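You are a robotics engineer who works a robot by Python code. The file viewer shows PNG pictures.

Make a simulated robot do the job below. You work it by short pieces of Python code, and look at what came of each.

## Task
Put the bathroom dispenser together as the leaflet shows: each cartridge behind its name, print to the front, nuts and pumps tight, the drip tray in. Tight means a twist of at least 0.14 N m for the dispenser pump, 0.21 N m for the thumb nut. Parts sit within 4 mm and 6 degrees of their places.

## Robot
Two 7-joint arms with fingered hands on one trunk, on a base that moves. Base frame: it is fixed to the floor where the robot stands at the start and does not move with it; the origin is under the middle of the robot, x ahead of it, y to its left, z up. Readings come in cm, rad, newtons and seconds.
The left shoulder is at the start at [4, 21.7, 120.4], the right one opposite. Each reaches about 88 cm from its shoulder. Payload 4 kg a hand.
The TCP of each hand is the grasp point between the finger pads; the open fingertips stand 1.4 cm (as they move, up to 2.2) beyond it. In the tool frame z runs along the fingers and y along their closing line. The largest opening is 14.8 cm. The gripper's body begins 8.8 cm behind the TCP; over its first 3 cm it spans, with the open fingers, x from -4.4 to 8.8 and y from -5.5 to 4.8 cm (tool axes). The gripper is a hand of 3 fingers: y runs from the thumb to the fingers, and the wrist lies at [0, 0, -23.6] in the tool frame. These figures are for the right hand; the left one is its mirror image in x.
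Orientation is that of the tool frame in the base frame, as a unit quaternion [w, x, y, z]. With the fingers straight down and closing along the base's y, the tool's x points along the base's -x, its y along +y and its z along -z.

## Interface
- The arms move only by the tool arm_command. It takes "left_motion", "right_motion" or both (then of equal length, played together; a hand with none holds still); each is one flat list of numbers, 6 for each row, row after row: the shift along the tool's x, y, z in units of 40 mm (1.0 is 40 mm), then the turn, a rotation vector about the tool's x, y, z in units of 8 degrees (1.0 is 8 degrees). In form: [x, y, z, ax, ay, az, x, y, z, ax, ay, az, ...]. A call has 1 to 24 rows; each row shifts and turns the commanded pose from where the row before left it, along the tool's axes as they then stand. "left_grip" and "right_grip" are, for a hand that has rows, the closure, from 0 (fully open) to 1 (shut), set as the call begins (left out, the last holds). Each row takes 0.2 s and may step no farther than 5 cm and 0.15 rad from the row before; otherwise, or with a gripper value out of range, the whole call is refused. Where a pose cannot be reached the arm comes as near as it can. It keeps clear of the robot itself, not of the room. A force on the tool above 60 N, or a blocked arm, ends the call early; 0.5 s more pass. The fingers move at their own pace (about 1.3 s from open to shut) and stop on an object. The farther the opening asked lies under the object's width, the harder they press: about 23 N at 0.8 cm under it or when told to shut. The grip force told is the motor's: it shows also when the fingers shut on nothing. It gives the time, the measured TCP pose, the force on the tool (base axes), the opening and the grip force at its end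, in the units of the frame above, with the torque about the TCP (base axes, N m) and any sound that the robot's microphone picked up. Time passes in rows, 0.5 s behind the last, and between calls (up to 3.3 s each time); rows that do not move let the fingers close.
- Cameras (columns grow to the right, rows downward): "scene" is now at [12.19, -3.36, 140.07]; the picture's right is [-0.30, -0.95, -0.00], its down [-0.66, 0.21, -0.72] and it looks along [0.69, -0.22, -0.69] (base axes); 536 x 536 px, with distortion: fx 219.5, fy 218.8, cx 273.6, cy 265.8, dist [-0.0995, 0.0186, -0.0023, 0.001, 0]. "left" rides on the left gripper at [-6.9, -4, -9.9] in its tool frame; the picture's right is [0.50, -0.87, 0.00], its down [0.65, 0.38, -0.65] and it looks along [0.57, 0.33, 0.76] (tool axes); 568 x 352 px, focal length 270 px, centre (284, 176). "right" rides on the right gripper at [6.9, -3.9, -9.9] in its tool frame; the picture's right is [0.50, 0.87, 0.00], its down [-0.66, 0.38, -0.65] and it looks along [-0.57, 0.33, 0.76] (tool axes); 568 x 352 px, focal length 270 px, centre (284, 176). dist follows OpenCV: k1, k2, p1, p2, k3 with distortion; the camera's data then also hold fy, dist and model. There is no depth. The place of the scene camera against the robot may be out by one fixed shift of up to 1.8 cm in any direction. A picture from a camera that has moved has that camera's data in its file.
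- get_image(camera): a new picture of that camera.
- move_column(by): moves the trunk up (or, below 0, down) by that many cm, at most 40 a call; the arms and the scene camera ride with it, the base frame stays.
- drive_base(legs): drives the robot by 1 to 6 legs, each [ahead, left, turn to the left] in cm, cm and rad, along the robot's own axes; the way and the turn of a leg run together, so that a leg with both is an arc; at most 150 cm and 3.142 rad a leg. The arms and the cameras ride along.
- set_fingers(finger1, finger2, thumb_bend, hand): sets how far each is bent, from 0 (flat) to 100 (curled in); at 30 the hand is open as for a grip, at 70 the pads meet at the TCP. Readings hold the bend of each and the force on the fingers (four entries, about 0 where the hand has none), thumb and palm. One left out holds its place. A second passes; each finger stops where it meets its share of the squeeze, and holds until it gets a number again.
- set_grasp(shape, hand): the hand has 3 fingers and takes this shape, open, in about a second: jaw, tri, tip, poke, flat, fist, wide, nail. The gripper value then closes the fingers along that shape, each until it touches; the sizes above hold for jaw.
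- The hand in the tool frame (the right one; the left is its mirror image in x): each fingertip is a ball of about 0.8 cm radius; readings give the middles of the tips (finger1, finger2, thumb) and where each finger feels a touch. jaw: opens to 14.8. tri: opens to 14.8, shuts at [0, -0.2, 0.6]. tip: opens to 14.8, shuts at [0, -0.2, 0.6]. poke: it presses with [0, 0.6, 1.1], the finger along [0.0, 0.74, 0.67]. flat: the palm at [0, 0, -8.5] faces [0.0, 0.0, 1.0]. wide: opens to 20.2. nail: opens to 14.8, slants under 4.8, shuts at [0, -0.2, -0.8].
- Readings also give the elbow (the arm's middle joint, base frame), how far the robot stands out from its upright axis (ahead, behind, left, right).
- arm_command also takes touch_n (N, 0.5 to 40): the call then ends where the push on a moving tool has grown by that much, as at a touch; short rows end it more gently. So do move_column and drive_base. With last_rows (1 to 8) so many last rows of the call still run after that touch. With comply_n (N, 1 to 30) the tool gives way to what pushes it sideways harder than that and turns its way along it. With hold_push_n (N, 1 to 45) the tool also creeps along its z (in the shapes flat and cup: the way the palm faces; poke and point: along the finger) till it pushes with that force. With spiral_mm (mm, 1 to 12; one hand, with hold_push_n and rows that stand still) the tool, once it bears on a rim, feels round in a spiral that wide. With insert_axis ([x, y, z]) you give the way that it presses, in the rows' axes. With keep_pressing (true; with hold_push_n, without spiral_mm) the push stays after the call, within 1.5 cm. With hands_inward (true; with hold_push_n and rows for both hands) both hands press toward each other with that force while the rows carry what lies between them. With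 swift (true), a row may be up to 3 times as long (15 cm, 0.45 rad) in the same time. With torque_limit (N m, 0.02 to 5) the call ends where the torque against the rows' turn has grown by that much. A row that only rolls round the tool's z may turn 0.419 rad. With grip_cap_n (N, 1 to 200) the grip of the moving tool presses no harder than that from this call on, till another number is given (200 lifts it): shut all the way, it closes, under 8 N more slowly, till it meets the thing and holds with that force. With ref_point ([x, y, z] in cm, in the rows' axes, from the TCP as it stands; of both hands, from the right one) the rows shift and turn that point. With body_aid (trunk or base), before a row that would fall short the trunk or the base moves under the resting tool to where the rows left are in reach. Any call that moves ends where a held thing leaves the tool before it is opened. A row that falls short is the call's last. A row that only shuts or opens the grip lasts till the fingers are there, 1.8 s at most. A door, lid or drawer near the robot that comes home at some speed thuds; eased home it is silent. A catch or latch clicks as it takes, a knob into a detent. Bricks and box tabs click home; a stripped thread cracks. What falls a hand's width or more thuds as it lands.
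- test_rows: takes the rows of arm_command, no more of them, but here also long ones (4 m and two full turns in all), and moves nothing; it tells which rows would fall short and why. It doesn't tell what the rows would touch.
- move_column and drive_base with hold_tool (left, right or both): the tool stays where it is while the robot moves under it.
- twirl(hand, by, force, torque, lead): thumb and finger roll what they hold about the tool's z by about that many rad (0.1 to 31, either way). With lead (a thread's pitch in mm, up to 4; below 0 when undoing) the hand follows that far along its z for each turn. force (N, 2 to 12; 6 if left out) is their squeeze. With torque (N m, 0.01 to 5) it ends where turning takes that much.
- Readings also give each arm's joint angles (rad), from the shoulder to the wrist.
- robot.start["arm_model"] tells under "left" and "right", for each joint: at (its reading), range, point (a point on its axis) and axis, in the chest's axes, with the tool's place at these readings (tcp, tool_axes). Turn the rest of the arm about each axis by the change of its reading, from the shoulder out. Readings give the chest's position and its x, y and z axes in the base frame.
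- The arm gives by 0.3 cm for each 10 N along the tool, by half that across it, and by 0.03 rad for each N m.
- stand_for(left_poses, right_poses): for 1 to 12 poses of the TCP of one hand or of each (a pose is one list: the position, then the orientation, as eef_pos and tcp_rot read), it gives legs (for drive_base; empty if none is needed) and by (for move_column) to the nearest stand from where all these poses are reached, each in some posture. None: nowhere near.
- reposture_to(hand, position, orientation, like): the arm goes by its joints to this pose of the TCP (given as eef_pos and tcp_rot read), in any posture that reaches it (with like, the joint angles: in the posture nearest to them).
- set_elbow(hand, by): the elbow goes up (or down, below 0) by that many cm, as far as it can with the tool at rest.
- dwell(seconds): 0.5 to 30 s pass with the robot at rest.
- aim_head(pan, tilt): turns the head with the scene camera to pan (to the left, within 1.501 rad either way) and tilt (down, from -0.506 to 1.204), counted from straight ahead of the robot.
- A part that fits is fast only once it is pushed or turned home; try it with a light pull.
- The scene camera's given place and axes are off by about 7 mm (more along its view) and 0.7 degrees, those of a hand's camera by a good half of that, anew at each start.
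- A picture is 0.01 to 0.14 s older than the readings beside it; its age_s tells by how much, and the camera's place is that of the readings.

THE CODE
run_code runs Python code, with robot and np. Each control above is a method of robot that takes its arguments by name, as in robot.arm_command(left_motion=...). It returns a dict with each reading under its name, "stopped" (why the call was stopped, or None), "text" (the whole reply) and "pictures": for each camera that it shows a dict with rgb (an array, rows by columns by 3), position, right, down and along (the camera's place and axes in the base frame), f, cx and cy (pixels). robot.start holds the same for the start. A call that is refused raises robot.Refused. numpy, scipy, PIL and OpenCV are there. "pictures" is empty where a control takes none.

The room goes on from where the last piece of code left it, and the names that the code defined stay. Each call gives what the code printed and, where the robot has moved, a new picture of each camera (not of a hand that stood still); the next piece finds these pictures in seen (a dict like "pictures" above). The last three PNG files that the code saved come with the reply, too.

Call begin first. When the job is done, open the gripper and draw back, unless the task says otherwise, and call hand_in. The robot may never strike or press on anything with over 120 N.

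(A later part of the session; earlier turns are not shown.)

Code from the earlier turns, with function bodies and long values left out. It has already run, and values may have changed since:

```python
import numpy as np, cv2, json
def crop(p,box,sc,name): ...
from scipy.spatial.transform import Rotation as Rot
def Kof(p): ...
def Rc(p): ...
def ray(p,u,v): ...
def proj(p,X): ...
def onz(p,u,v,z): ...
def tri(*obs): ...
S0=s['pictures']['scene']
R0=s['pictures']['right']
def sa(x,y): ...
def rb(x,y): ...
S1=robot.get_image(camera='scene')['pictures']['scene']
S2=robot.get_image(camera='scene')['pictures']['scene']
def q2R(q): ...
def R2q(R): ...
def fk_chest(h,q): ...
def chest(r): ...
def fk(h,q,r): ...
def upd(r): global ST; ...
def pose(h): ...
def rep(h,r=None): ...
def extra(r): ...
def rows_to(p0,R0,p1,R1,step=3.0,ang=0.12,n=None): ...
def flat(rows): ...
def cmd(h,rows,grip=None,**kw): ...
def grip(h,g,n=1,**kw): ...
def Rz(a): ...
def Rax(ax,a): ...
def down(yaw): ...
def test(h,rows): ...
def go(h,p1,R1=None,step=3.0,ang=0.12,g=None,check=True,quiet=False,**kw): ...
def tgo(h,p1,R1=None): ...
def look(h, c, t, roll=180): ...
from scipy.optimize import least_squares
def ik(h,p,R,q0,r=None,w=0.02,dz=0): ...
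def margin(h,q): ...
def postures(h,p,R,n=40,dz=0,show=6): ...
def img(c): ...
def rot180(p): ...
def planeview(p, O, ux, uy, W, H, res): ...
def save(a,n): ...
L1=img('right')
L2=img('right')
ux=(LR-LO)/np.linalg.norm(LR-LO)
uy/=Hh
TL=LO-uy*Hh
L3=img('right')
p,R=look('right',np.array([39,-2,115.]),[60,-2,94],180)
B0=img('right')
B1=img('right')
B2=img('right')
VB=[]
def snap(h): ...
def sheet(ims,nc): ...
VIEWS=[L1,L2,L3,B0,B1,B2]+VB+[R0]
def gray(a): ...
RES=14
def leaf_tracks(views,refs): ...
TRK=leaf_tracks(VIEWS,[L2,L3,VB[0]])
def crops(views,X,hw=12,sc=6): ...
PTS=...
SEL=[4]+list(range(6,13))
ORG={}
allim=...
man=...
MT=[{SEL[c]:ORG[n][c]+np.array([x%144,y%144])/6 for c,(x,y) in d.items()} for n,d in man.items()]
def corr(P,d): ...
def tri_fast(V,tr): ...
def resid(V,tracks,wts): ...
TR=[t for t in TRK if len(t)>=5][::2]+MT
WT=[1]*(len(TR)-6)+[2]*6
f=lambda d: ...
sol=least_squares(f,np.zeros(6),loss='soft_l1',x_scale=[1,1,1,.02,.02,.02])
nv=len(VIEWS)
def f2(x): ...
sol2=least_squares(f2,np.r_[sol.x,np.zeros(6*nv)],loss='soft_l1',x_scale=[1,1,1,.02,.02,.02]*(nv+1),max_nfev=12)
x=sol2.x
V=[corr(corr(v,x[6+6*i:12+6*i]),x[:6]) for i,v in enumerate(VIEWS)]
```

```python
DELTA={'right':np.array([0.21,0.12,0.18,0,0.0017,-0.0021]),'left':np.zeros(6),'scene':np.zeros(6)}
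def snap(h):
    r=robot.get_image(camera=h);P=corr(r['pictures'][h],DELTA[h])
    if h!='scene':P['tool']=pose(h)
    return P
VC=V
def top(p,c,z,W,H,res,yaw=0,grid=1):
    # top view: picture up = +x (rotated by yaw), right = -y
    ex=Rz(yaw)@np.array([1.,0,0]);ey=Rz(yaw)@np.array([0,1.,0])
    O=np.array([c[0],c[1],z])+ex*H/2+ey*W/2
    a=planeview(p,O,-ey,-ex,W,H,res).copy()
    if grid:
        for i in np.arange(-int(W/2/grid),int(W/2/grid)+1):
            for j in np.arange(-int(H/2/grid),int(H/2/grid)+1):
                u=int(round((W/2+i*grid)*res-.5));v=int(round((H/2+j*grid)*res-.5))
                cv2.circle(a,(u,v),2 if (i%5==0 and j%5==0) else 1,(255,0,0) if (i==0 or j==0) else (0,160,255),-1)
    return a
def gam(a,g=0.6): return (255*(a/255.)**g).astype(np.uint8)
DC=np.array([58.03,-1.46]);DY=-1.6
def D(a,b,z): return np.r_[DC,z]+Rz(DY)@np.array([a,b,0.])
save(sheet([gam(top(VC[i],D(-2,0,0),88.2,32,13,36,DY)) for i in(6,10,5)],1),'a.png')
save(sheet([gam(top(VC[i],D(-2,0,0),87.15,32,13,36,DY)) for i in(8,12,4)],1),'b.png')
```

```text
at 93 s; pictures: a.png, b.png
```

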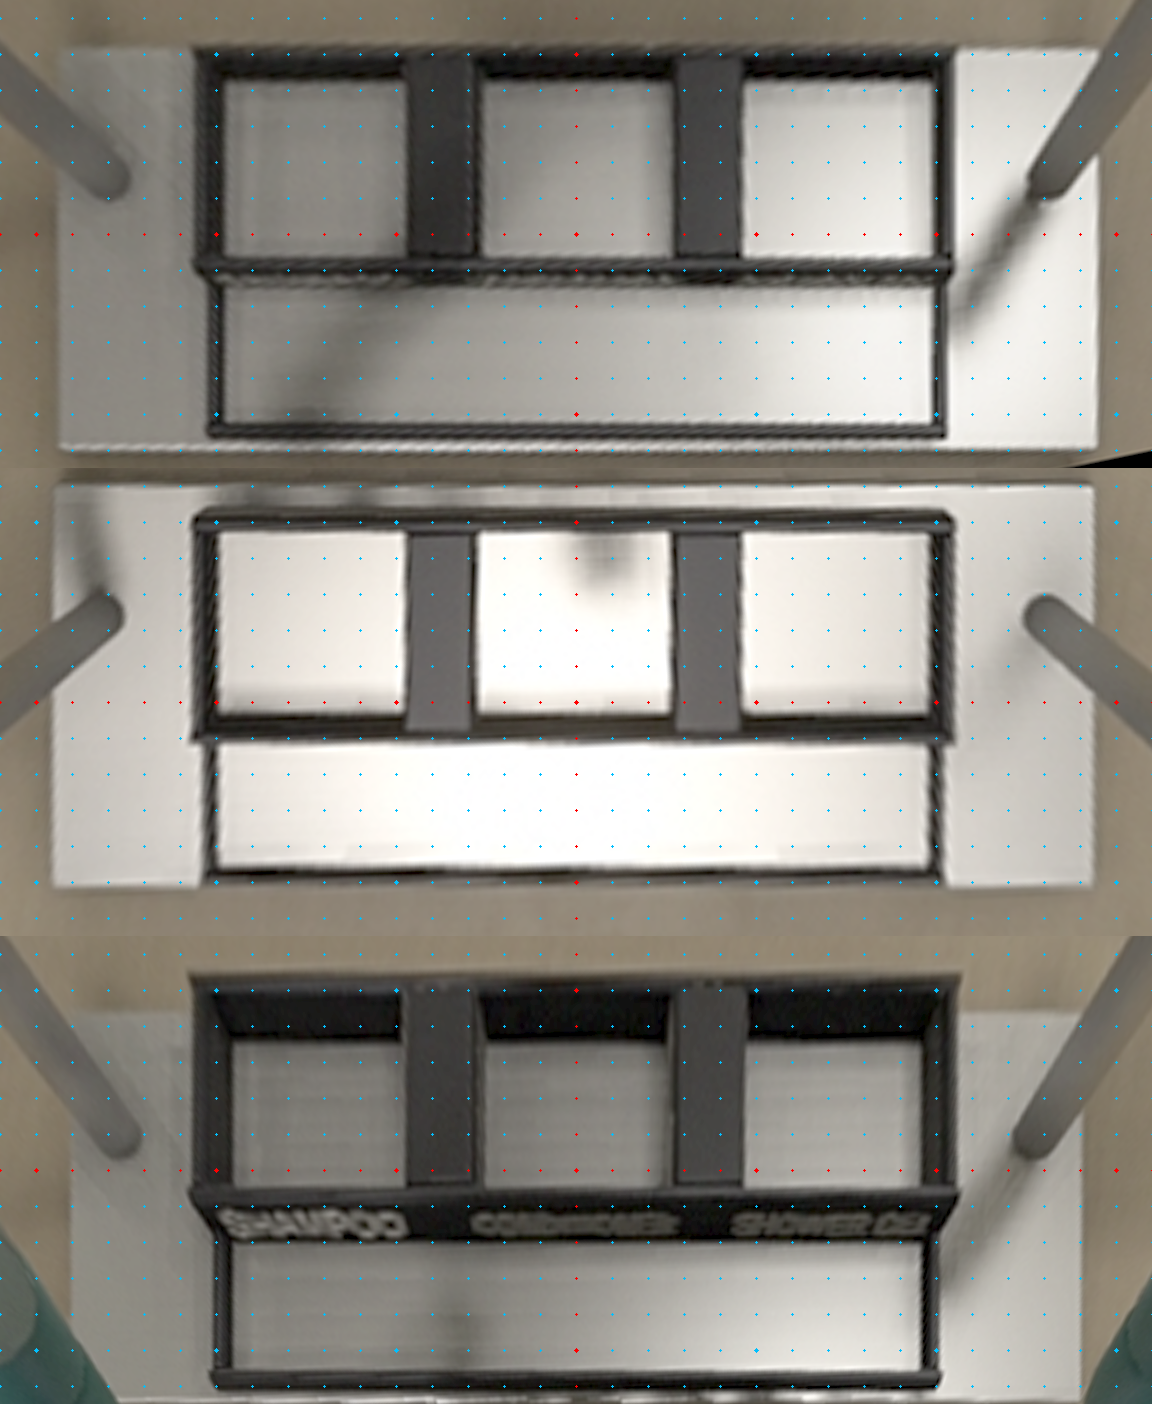

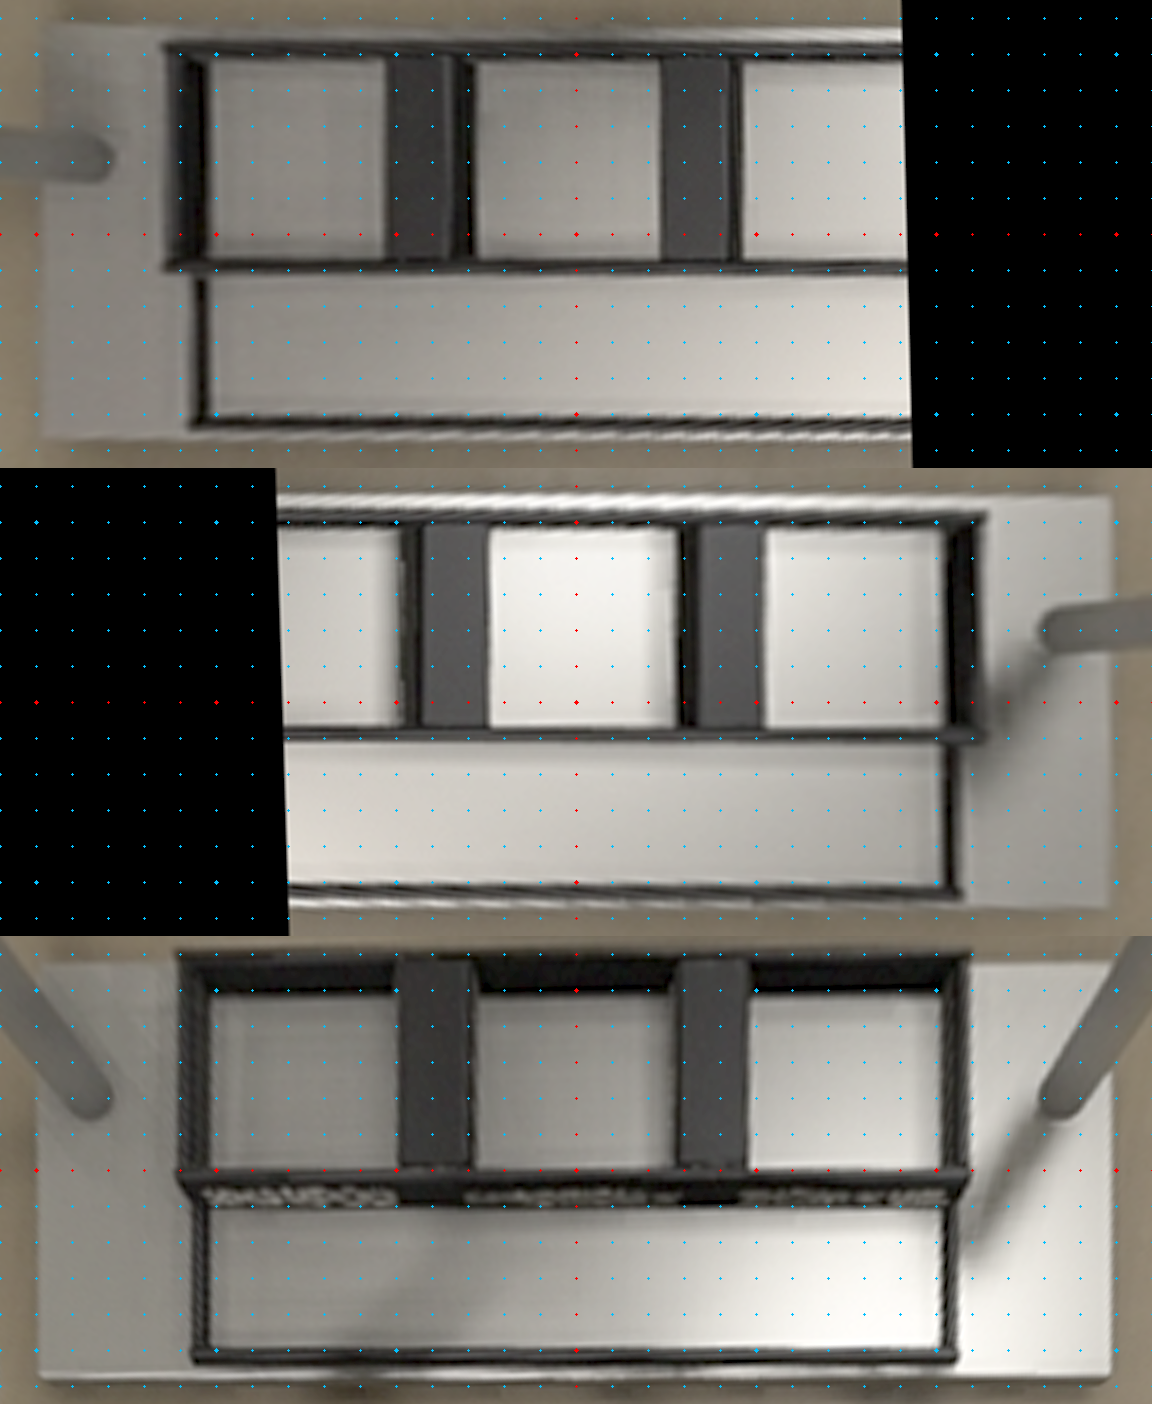

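```python
VP=[]
for pt,yaw in[((52,-33,112),235),((54,-46,112),195),((53,-52,112),140),((48,-55,112),70),((47,-52,112),-10),((50,-33,112),-30)]:
    r=go('right',pt,down(yaw))
    if r['stopped']:break
    VP.append(snap('right'))
for k in range(3): save(cv2.resize(sheet([gam(v['rgb'],.75) for v in VP[2*k:2*k+2]],1),None,fx=2,fy=2,interpolation=cv2.INTER_CUBIC),'abc'[k]+'.png')
```

```text
right at [ 52.   -33.04 111.97] err [ 0.   -0.04 -0.03] ang 0.3 F [0.3, -0.3, -0.4] w 20.14 q [2.068, 1.063, -1.993, 1.99, -1.911, 1.799, -2.231] el [31.28, -52.19, 137.2] stop None
right at [ 53.93 -46.08 111.92] err [-0.07 -0.08 -0.08] ang 0.4 F [-1.1, 1.3, -0.4] w 20.14 q [2.093, 1.206, -2.039, 1.681, -2.014, 1.92, -2.018] el [27.19, -54.65, 135.09] stop None
right at [ 53.02 -52.07 112.03] err [ 0.02 -0.07  0.03] ang 0.2 F [0.1, -0.1, -0.4] w 20.14 q [2.077, 1.278, -2.005, 1.559, -2.086, 1.984, -1.278] el [24.78, -55.98, 133.98] stop None
right at [ 47.97 -54.84 112.02] err [-0.03  0.16  0.02] ang 0.3 F [0.2, 0.7, 0.3] w 20.14 q [2.04, 1.44, -1.873, 1.655, -2.236, 2.133, -0.176] el [19.91, -57.47, 131.3] stop None
right at [ 47.03 -51.89 111.96] err [ 0.03  0.11 -0.04] ang 0.2 F [0.2, 0.5, -0.6] w 20.14 q [1.894, 1.456, -1.714, 1.777, -2.248, 2.155, 1.321] el [19.89, -57.75, 131.14] stop None
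right at [ 50.09 -33.17 111.91] err [ 0.09 -0.17 -0.09] ang 0.3 F [0.3, -0.9, -0.1] w 20.14 q [1.773, 1.129, -1.573, 2.049, -2.122, 2.087, 2.309] el [30.92, -53.6, 131.96] stop None
at 110 s; pictures: scene, right, a.png, b.png, c.png
```

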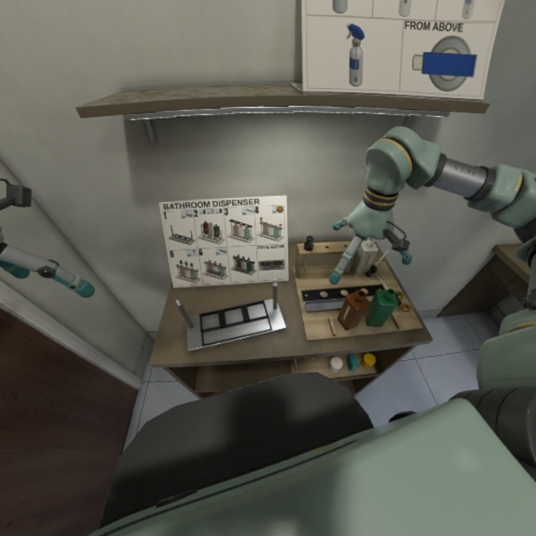

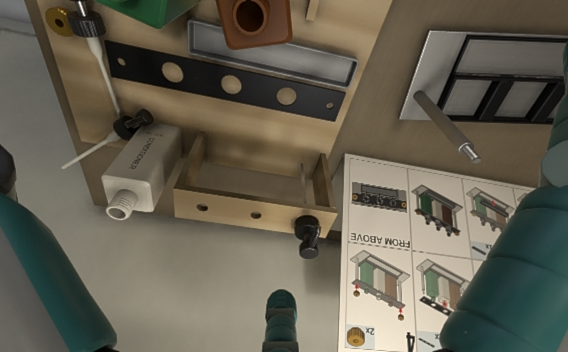

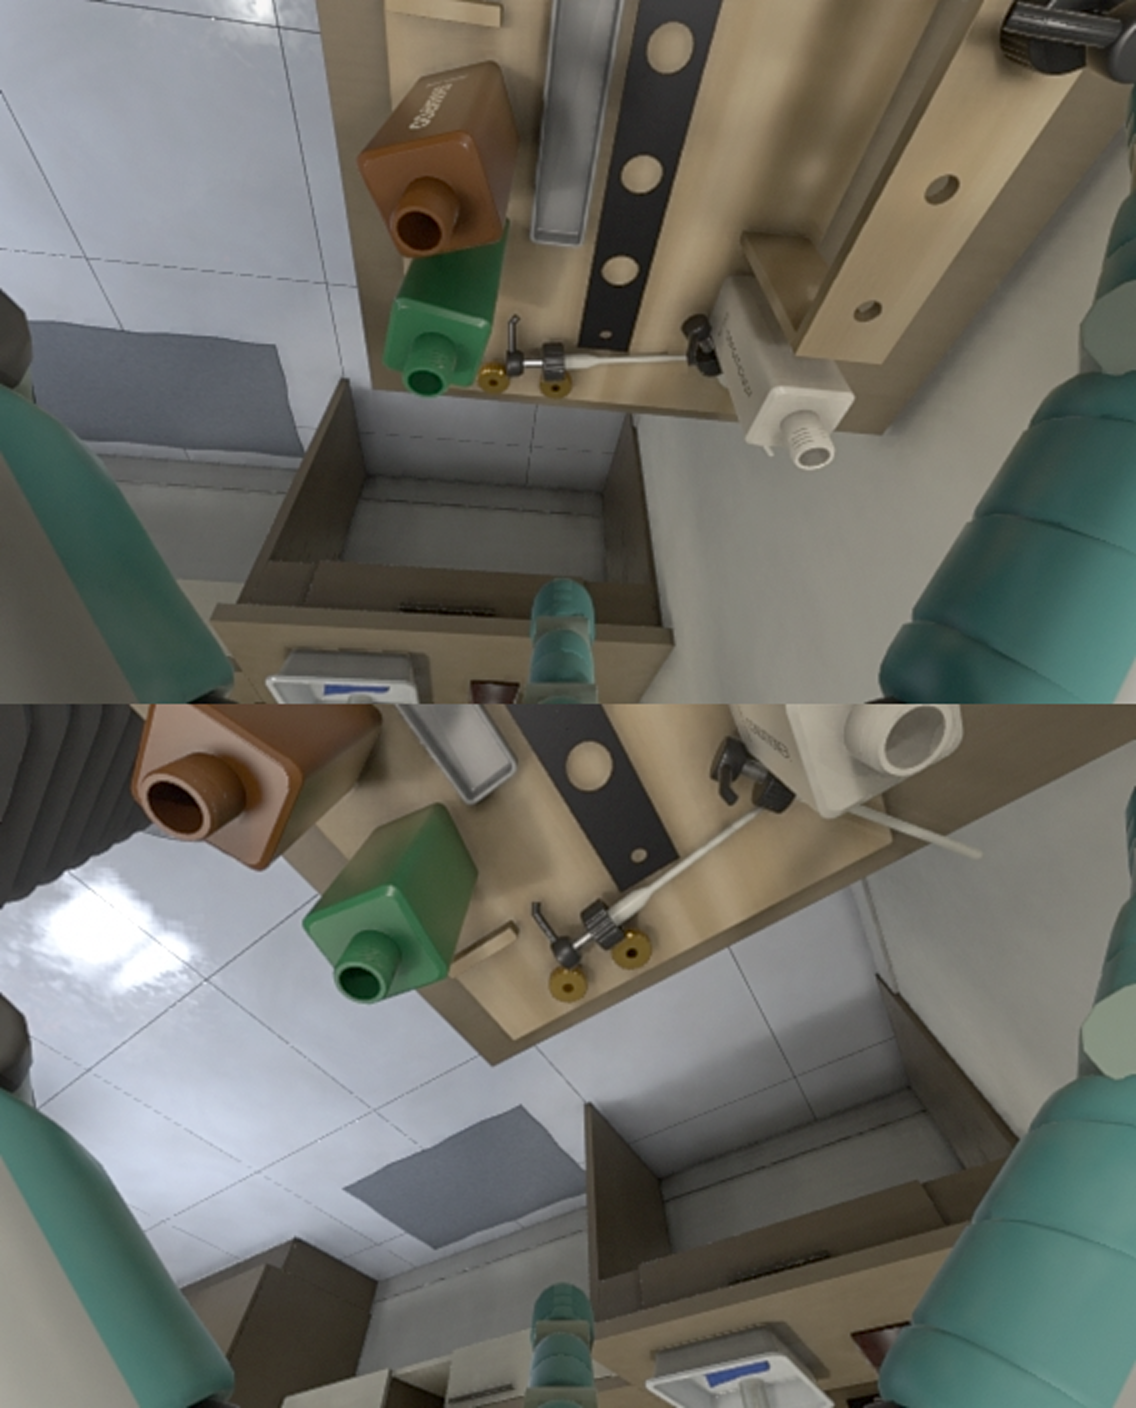

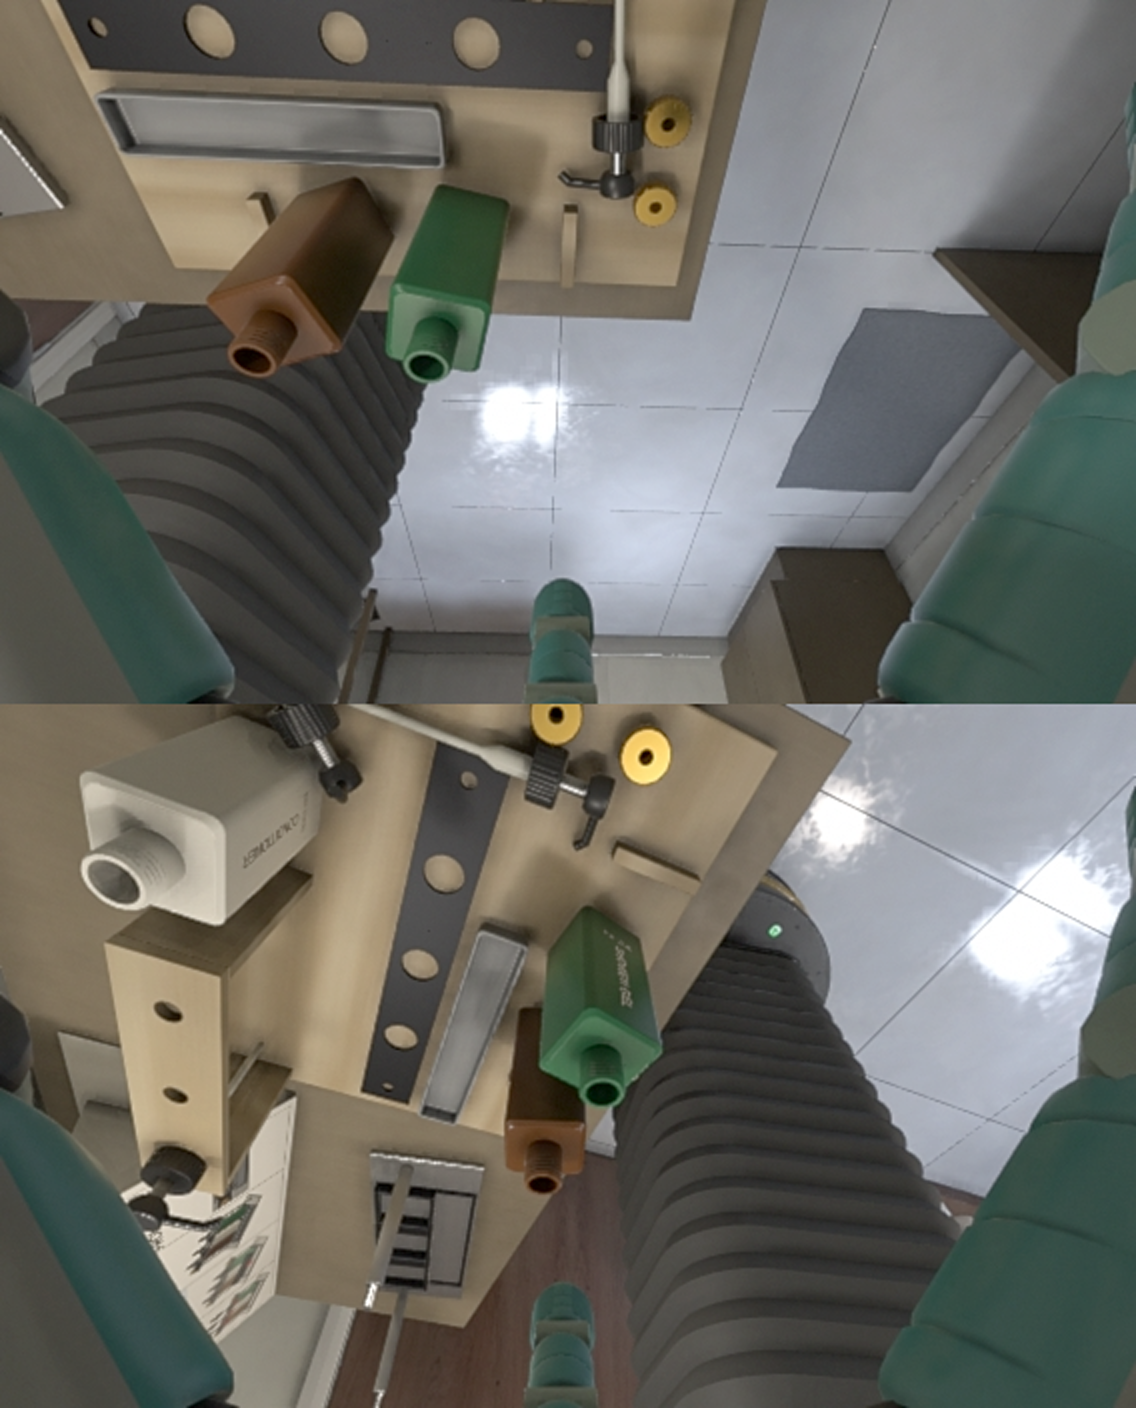

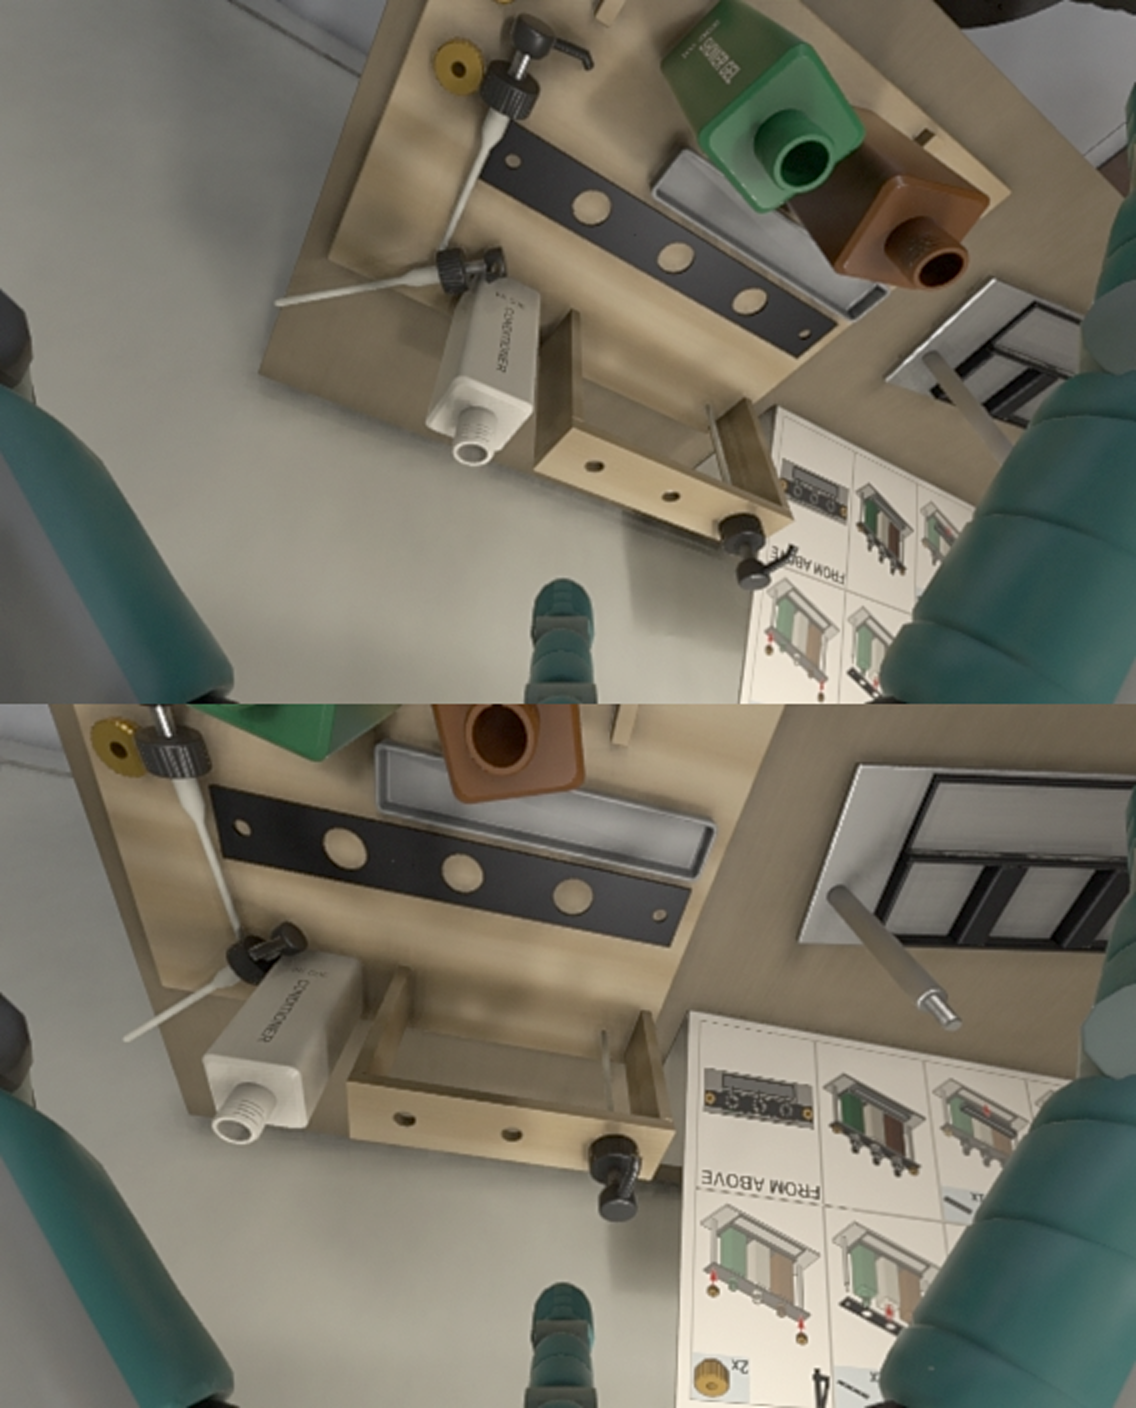

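```python
def T2(d,V=None):
    V=V or VP
    return tri(*[(V[i],(x+.5)/2-.5,((y%704)+.5)/2-.5) for i,(x,y) in d.items()])
OB={}
for n,d in {'brown':{0:(420,230),1:(176,807),2:(253,357),3:(542,1181),4:(940,268),5:(499,735)},
'green':{0:(425,380),1:(362,982),2:(426,366),3:(603,1091),4:(803,163)},
'white':{0:(813,455),1:(915,738),3:(111,880),4:(473,452),5:(235,1130)},
'h2':{0:(941,189),3:(175,1095),4:(671,496),5:(511,1134)},'h3':{0:(867,311),3:(168,1011),4:(594,466),5:(404,1119)},
'barL':{2:(98,27),3:(387,1086),4:(804,333),5:(659,914)},'barR':{0:(605,334),1:(638,856),2:(584,48),3:(468,780),4:(513,161),5:(242,827)},
'nut1':{0:(492,379),1:(567,987),2:(655,207),3:(645,757)},'nut2':{0:(555,387),1:(631,952),2:(668,124),3:(556,715),4:(458,69),5:(117,749)},
'Acol':{0:(554,361),1:(602,924),2:(617,133),3:(546,776),4:(511,95),5:(175,753)},'Ahead':{0:(515,364),1:(566,952),2:(617,184),3:(598,795),4:(532,36)},
'Asp':{0:(516,316),1:(535,903),2:(562,178),3:(578,848),4:(588,68)},
'Bcol':{1:(772,793),3:(300,722),4:(453,270),5:(247,955)},'Bhead':{0:(695,330),1:(728,760),3:(340,778),4:(494,263),5:(289,939)},'Btip':{1:(980,854),4:(277,303),5:(126,1038),0:(768,452)},
'Chead':{4:(752,575),5:(617,1205),3:(146,1215)},'Ccol':{4:(741,535),5:(614,1158),3:(172,1170)},'Ctip':{4:(709,406),5:(604,1032),3:(261,1045)},
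'boardFR':{1:(516,1040),2:(678,286),3:(777,752)},'tableFR':{1:(493,1065),2:(690,319),3:(851,741)},'boardFL':{2:(176,267),4:(1010,192)},'boardBR':{1:(891,841),4:(329,259),5:(163,986)},
}.items():
    OB[n],e=T2(d);print(n,OB[n],e)
ims=[]
for n,vs in(('brown',(0,1,2,4)),('green',(0,1,3,4)),('white',(0,3,4,5))):
    for i in vs: ims.append(gam(top(VP[i],OB[n],99.0,9,9,32),.75))
save(sheet(ims,4),'a.png')
```

```text
brown [ 45.92 -35.29 102.12] [0.12 0.15 0.02 0.18 0.12 0.09]
green [ 44.06 -43.54 102.18] [0.15 0.2  0.08 0.06 0.1 ]
white [ 64.78 -51.18 102.17] [0.09 0.21 0.13 0.15 0.07]
h2 [ 67.91 -36.43  99.68] [0.04 0.12 0.08 0.13]
h3 [ 66.54 -42.8   99.69] [0.04 0.06 0.05 0.09]
barL [ 59.17 -26.76  87.49] [0.08 0.24 0.06 0.14]
barR [ 53.52 -53.12  87.49] [0.11 0.2  0.05 0.17 0.07 0.1 ]
nut1 [ 43.84 -56.34  88.71] [0.21 0.22 0.09 0.17]
nut2 [ 49.02 -57.46  88.85] [0.12 0.13 0.05 0.13 0.04 0.1 ]
Acol [ 49.16 -54.39  89.01] [0.19 0.17 0.13 0.07 0.15 0.09]
Ahead [ 46.07 -54.08  89.33] [0.11 0.13 0.04 0.11 0.12]
Asp [ 46.61 -50.54  87.92] [0.23 0.14 0.21 0.07 0.08]
Bcol [ 61.51 -54.96  89.67] [0.21 0.55 0.07 0.37]
Bhead [ 60.6  -52.27  88.58] [0.03 0.08 0.12 0.06 0.15]
Btip [ 68.11 -66.35  90.06] [0.21 0.12 0.06 0.2 ]
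Chead [ 69.19 -30.13 103.82] [0.07 0.02 0.09]
Ccol [ 69.4  -30.04 100.49] [0.09 0.22 0.16]
Ctip [ 69.18 -30.03  87.79] [0.11 0.12 0.19]
boardFR [ 36.66 -57.7   87.85] [0.04 0.07 0.04]
tableFR [ 32.23 -58.77  86.51] [0.01 0.04 0.03]
boardFL [ 44.23 -20.91  87.26] [0.01 0.01]
boardBR [ 65.26 -63.85  87.26] [0.12 0.06 0.06]
at 110 s; pictures: a.png
```

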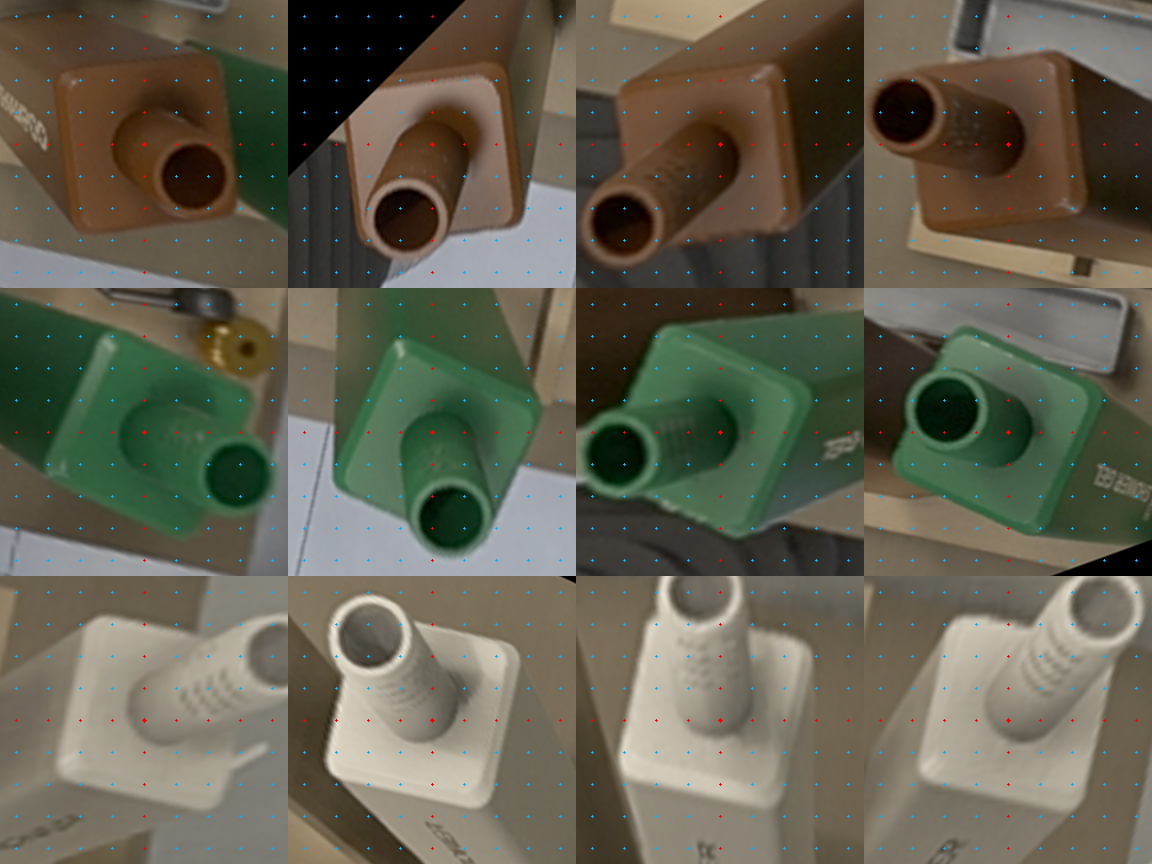

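```python
def onplane(p,u,v,X0,n):
    o,d=ray(p,u,v);n=np.array(n,float);return o+d*((np.array(X0)-o)@n)/(d@n)
print('wrist top',onplane(S1,472/2,511/2,[50.8,-3.9,0],[1,0,0]),'tcp z 115.26; sides',onplane(S1,440/2,600/2,[50.8,-3.9,0],[1,0,0]),onplane(S1,527/2,550/2,[50.8,-3.9,0],[1,0,0]))
print('LED L',tri((S1,360/2,524/2),(S0,131,79)) ,'LED R',tri((S1,855/2,528/2),(S0,425,83)))
print('shelf under',tri((S1,918/2,520/2),(S2,910/2,574/2),(S0,463,80)))
upd(robot.set_grasp(shape='tip',hand='right'))
r=go('right',[45.92,-35.29,108],down(25),g=0.6)
P=snap('right');save(np.hstack([gam(top(P,OB['brown'],102.15,10,10,50),.75),gam(top(P,OB['brown'],99.2,10,10,50,8),.75)]),'a.png')
```

```text
wrist top [ 50.8   -3.82 143.19] tcp z 115.26; sides [ 50.8   -0.9  135.67] [ 50.8   -8.41 139.71]
LED L (array([ 66.69,   7.45, 140.02]), array([1.17, 1.17])) LED R (array([ 60.91, -55.25, 138.74]), array([0.22, 0.22]))
shelf under (array([ 60.47, -66.4 , 139.68]), array([0.16, 0.24, 0.36]))
right at [ 45.96 -35.17 108.23] err [0.04 0.12 0.23] ang 0.1 F [0.3, 0.3, 0.0] w 5.85 q [1.761, 1.265, -1.667, 2.199, -2.117, 1.958, 1.426] el [26.43, -55.44, 130.53] stop None
at 113 s; pictures: scene, right, a.png
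```

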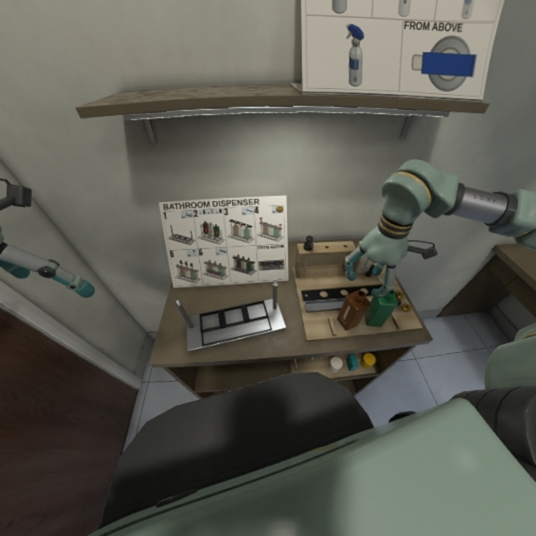

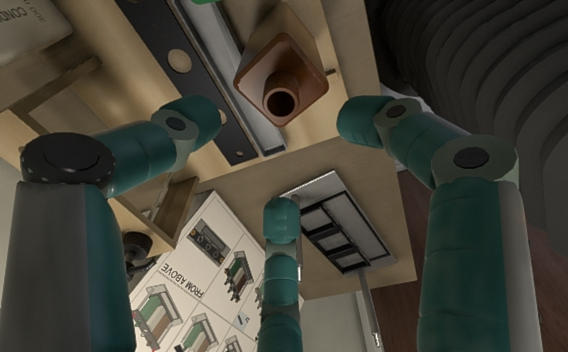

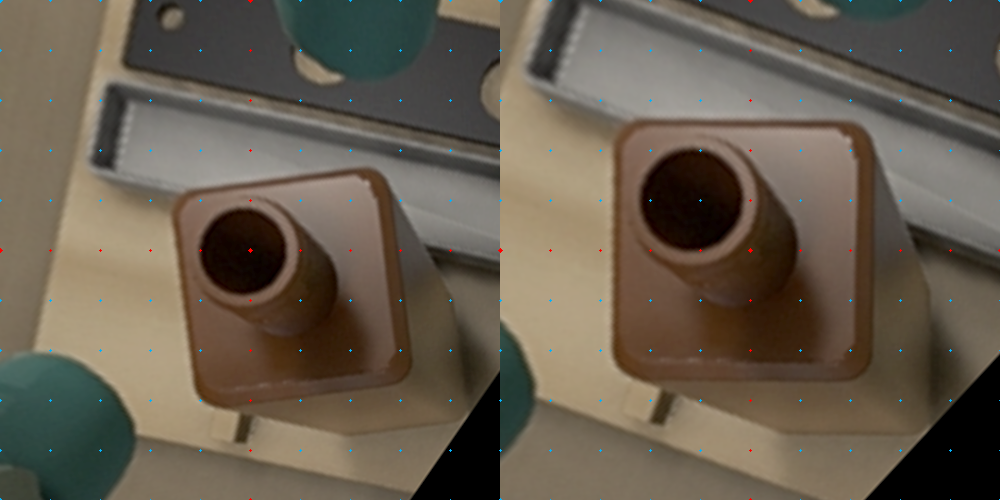

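```python
def fine(h,p,R=None,tol=0.08,n=2,**kw):
    for i in range(n):
        p0,R0=pose(h)
        if np.linalg.norm(p0-p)<tol and (R is None or Rot.from_matrix(R@R0.T).magnitude()<0.004): break
        r=go(h,p,R,quiet=True,**kw)
    print('fine',pose(h)[0],pose(h)[0]-p)
r=go('right',[45.92,-35.17,101.2],down(25),step=1.5,touch_n=8)
fine('right',np.array([45.92,-35.17,101.2]),down(25))
r=grip('right',1.0,grip_cap_n=18);rep('right');print(r['right_fingertips']);extra(r)
r=grip('right',1.0,n=3);rep('right');print(r['right_fingertips'])
G0=snap('right')
r=go('right',pose('right')[0]+[0,0,2.5],step=0.8);rep('right');print(r['right_fingertips'])
r=upd(robot.dwell(seconds=1));rep('right')
G1=snap('right')
```

```text
right at [ 45.87 -35.27 101.2 ] err [-0.05 -0.1   0.  ] ang 0.1 F [0.1, -0.3, 1.1] w 5.86 q [1.56, 1.265, -1.702, 2.197, -2.201, 1.751, 1.531] el [26.67, -55.7, 128.46] stop None
fine [ 45.9  -35.09 101.2 ] [-0.02  0.08  0.  ]
right t 119.2 pos [45.91, -35.11, 101.25] q [0.001, -0.216, 0.976, 0.0] F [-0.5, 0.9, -0.3] T [0.02, -0.03, -0.01] w 1.56 gf 17.7 ff [15.4, 13.0, 0.0, 0.1, 14.1, 0.0] stop: None
[[1.8, 1.0, 0.65], [-1.33, 0.7, 0.48], [0.02, -1.15, 0.58]]
right t 119.9 pos [45.91, -35.1, 101.25] q [0.001, -0.216, 0.976, 0.0] F [0.5, 0.3, -0.6] T [-0.02, -0.01, 0.01] w 1.56 gf 17.8 ff [16.8, 14.3, 0.0, 0.0, 15.6, 0.0] stop: None
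[[1.8, 1.0, 0.65], [-1.33, 0.7, 0.48], [0.02, -1.15, 0.58]]
right at [ 45.95 -35.15 103.57] err [ 0.04 -0.05 -0.18] ang 0.0 F [0.5, 0.0, -0.1] w 1.57 q [1.614, 1.271, -1.676, 2.206, -2.176, 1.826, 1.496] el [26.42, -55.87, 129.3] stop None
right t 121.3 pos [45.95, -35.15, 103.57] q [0.001, -0.216, 0.976, 0.0] F [0.5, 0.0, -0.1] T [0.02, 0.0, -0.01] w 1.57 gf 17.9 ff [17.9, 15.4, 0.0, 0.0, 15.4, 0.0] stop: None
[[1.69, 1.09, 0.63], [-1.33, 0.7, 0.48], [0.02, -1.15, 0.58]]
right t 122.3 pos [45.97, -35.14, 103.56] q [0.001, -0.216, 0.976, 0.0] F [-0.1, 0.4, -1.2] T [0.01, -0.01, -0.01] w 1.57 gf 17.8 ff [18.1, 15.5, 0.0, 0.0, 15.5, 0.0] stop: None
at 122 s; pictures: scene, right
```

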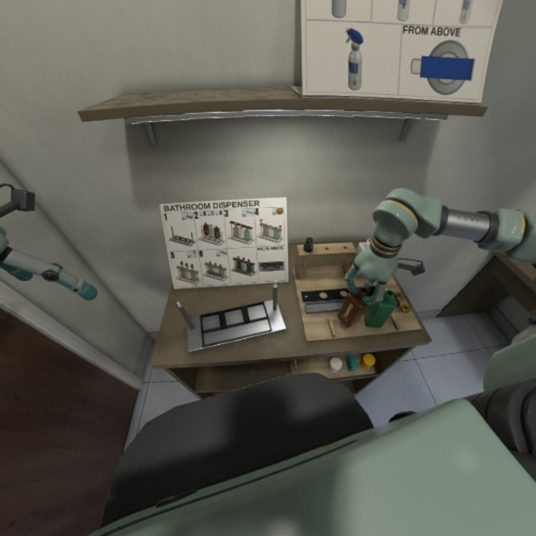

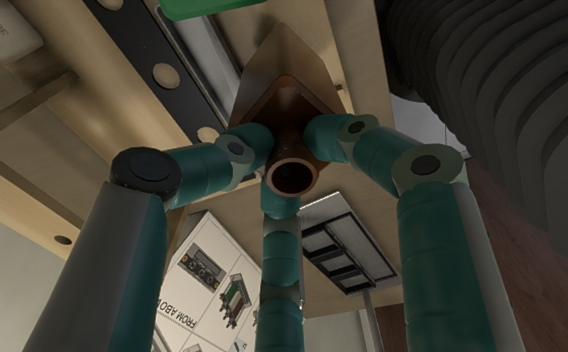

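```python
def circ(r,z,n=32,c=(0,0)):
    a=np.linspace(0,2*np.pi,n+1);return np.c_[c[0]+r*np.cos(a),c[1]+r*np.sin(a),np.full(n+1,z)]
def rsq(hx,hy,rr,z,c=(0,0)):
    o=[]
    for k,(sx,sy) in enumerate([(1,1),(-1,1),(-1,-1),(1,-1)]):
        for a in np.linspace(k*90,k*90+90,5): o.append([c[0]+sx*(hx-rr)+rr*np.cos(np.radians(a)),c[1]+sy*(hy-rr)+rr*np.sin(np.radians(a)),z])
    return np.array(o+o[:1])
# cartridge frame: origin at the neck's top, print on -x
CART=[circ(1.09,0),circ(0.86,0),rsq(2.6,2.6,.6,-3.1),rsq(2.6,2.6,.6,-14.9)]
def xf(M,p,R): return [m@R.T+np.array(p) for m in M]
def overlay(P,lines,box=None,sc=3,g=0.6,col=(0,255,255)):
    H,W=P['rgb'].shape[:2];box=box or (0,0,W,H)
    a=cv2.resize(gam(P['rgb'][box[1]:box[3],box[0]:box[2]],g),None,fx=sc,fy=sc,interpolation=cv2.INTER_CUBIC)
    for m in lines:
        if ((m-P['position'])@P['along']).min()<0.5: continue
        uv=(proj(P,m)-box[:2]+.5)*sc-.5
        cv2.polylines(a,[np.round(uv*16).astype(np.int32)],False,col,1,cv2.LINE_AA,4)
    return a
bx=(190,0,390,230)
save(np.hstack([overlay(G0,xf(CART,[45.92,-35.15,102.15],Rz(98-180)),bx),overlay(G1,xf(CART,[45.97,-35.17,104.47],Rz(98-180)),bx)]),'a.png')
SC=snap('scene');save(overlay(SC,xf(CART,[45.97,-35.17,104.47],Rz(98-180)),(310,250,420,350),8),'b.png')
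```

```text
at 122 s; pictures: a.png, b.png
```

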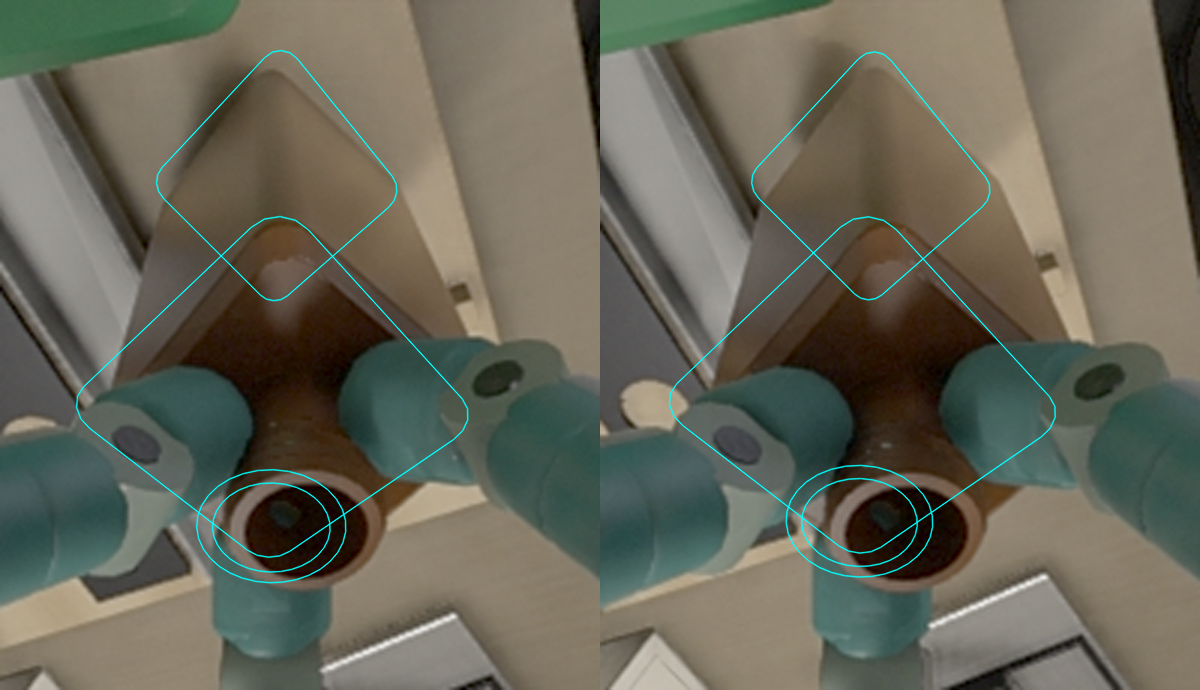

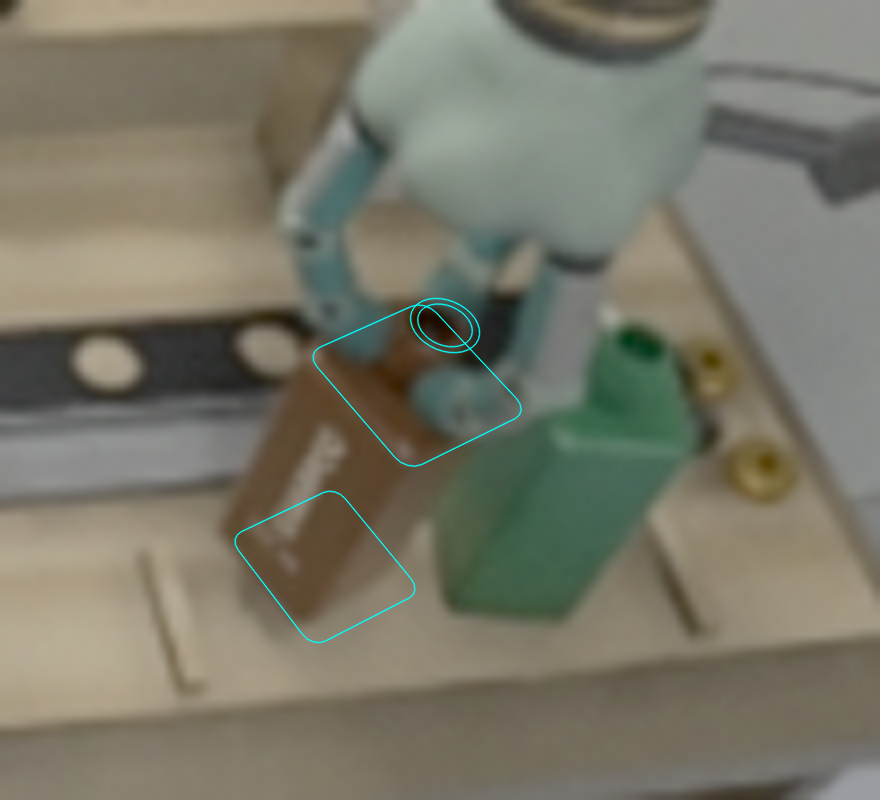

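```python
upd(robot.set_grasp(shape='tip',hand='left'))
r=go('left',[46,24,122],down(80))
r=go('left',[48,20,116],down(160))
VL=[snap('left')]
p,R=look('left',np.array([44,8,122.]),[66,2,100],180);print(p);r=go('left',p,R);VL.append(snap('left'))
p,R=look('left',np.array([38,23,111.]),[59,0,96],180);print(p,R);tgo('left',p,R)
```

```text
left at [ 45.89  23.94 121.98] err [-0.11 -0.06 -0.02] ang 0.1 F [-0.1, 0.4, -0.3] w 14.78 q [1.85, 0.916, -1.304, 2.154, -2.047, 2.384, 0.255] el [36.32, 48.6, 136.65] stop None
left at [ 48.09  20.05 116.04] err [0.09 0.05 0.04] ang 0.3 F [-0.4, -0.4, 0.2] w 14.78 q [1.573, 0.775, -1.15, 2.154, -2.295, 2.478, 1.674] el [40.91, 45.18, 129.77] stop None
[ 52.37   5.74 112.91]
left at [ 52.33   5.71 112.83] err [-0.04 -0.03 -0.08] ang 0.3 F [0.2, 0.3, 0.2] w 14.78 q [1.518, 0.391, -1.215, 1.993, -2.468, 2.384, 2.513] el [47.99, 32.87, 127.46] stop None
[ 45.49  14.83 105.09] [[ 0.91 -0.33  0.27]
 [-0.25 -0.92 -0.29]
 [ 0.34  0.2  -0.92]]
left hand would fall short: row 12 (row 12: joint 4 at its end (1 is at the shoulder); short by 1.1 cm and 0.052 rad; the last pose is in reach with the trunk moved by 5.0 cm; with body_aid the robot looks for a place from which the rows are in reach)
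left fingertips at the last pose, as now bent (base frame): [[38.0, 12.6, 103.0], [50.8, 9.1, 107.9], [48.5, 22.2, 103.0]]
at 131 s; pictures: scene, left
```

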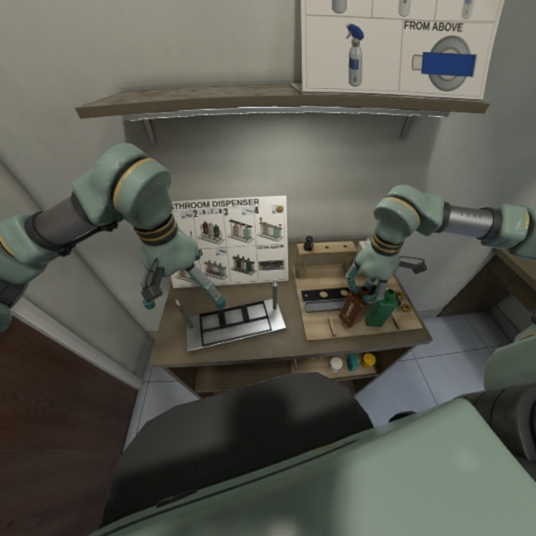

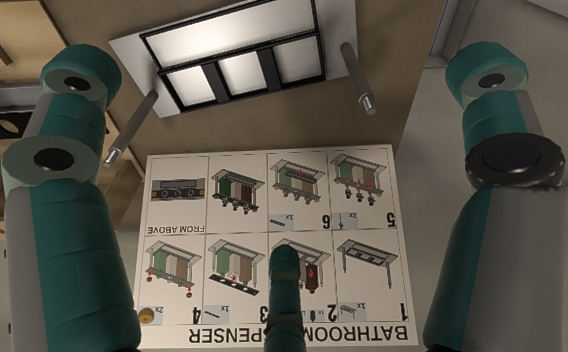

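```python
pL,RL=look('left',np.array([42,26,111.]),[57,0,85],180);print(pL,RL)
r=go('left',pL+[0,0,10],RL);r=go('left',pL,RL);VL.append(snap('left'))
TK=leaf_tracks(VIEWS+VL,[L2,L3,VB[0]])
nv=len(VIEWS);obsL=[]
for v in VC: v['_R']=Rc(v).T
for t in TK:
    a={k:v for k,v in t.items() if k<nv}
    if len(a)<5: continue
    X=tri_fast(VC,a)
    for k in t:
        if k>=nv: obsL.append((k-nv,X,t[k]))
print([sum(o[0]==k for o in obsL) for k in range(3)])
def fL(d):
    V=[corr(v,d) for v in VL];return np.concatenate([proj(V[k],X)[0]-uv for k,X,uv in obsL])
so=least_squares(fL,np.zeros(6),loss='soft_l1',x_scale=[1,1,1,.02,.02,.02]);print(fL(np.zeros(6)).std(),fL(so.x).std(),so.x[:3],np.degrees(so.x[3:]))
DELTA['left']=so.x
def rect(a0,a1,b0,b1,z): return np.array([[a0,b0,z],[a1,b0,z],[a1,b1,z],[a0,b1,z],[a0,b0,z]],float)
BASEM=[rect(-7.75,3.75,-15,15,87.15)]+[rect(-2.8,2.8,b-2.8,b+2.8,88.35) for b in(-7.5,0,7.5)]+[circ(.4,101.65,c=(0,b)) for b in(-13.5,13.5)]+[circ(.65,99.6,c=(0,b)) for b in(-13.5,13.5)]+[rect(-7.25,-3.2,-10.2,10.2,87.65)]
def basem(): return xf(BASEM,np.r_[DC,0],Rz(DY))
save(overlay(corr(VL[2],so.x),basem(),sc=2),'a.png');save(overlay(corr(VL[1],so.x),basem(),(80,0,420,200),sc=3.5),'b.png');save(overlay(VC[4],basem(),(100,40,460,240),sc=3.5),'c.png')
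```

```text
[ 46.59  18.09 102.39] [[ 0.86 -0.5   0.07]
 [-0.49 -0.86 -0.12]
 [ 0.12  0.07 -0.99]]
left at [ 46.52  18.15 112.46] err [-0.07  0.06  0.07] ang 0.2 F [0.8, 0.2, -0.3] w 14.78 q [1.489, 0.845, -1.154, 2.313, -2.183, 2.155, 1.768] el [39.16, 47.11, 127.57] stop None
left at [ 46.76  17.93 102.64] err [ 0.17 -0.16  0.25] ang 0.2 F [0.4, -0.8, -0.4] w 14.78 q [1.257, 0.867, -1.26, 2.335, -2.384, 1.988, 1.813] el [38.13, 47.7, 121.15] stop None
[71, 84, 52]
0.8063576040973685 0.39867968608070065 [-0.73  0.02 -0.09] [0.04 0.82 0.3 ]
at 135 s; pictures: scene, left, a.png, b.png, c.png
```

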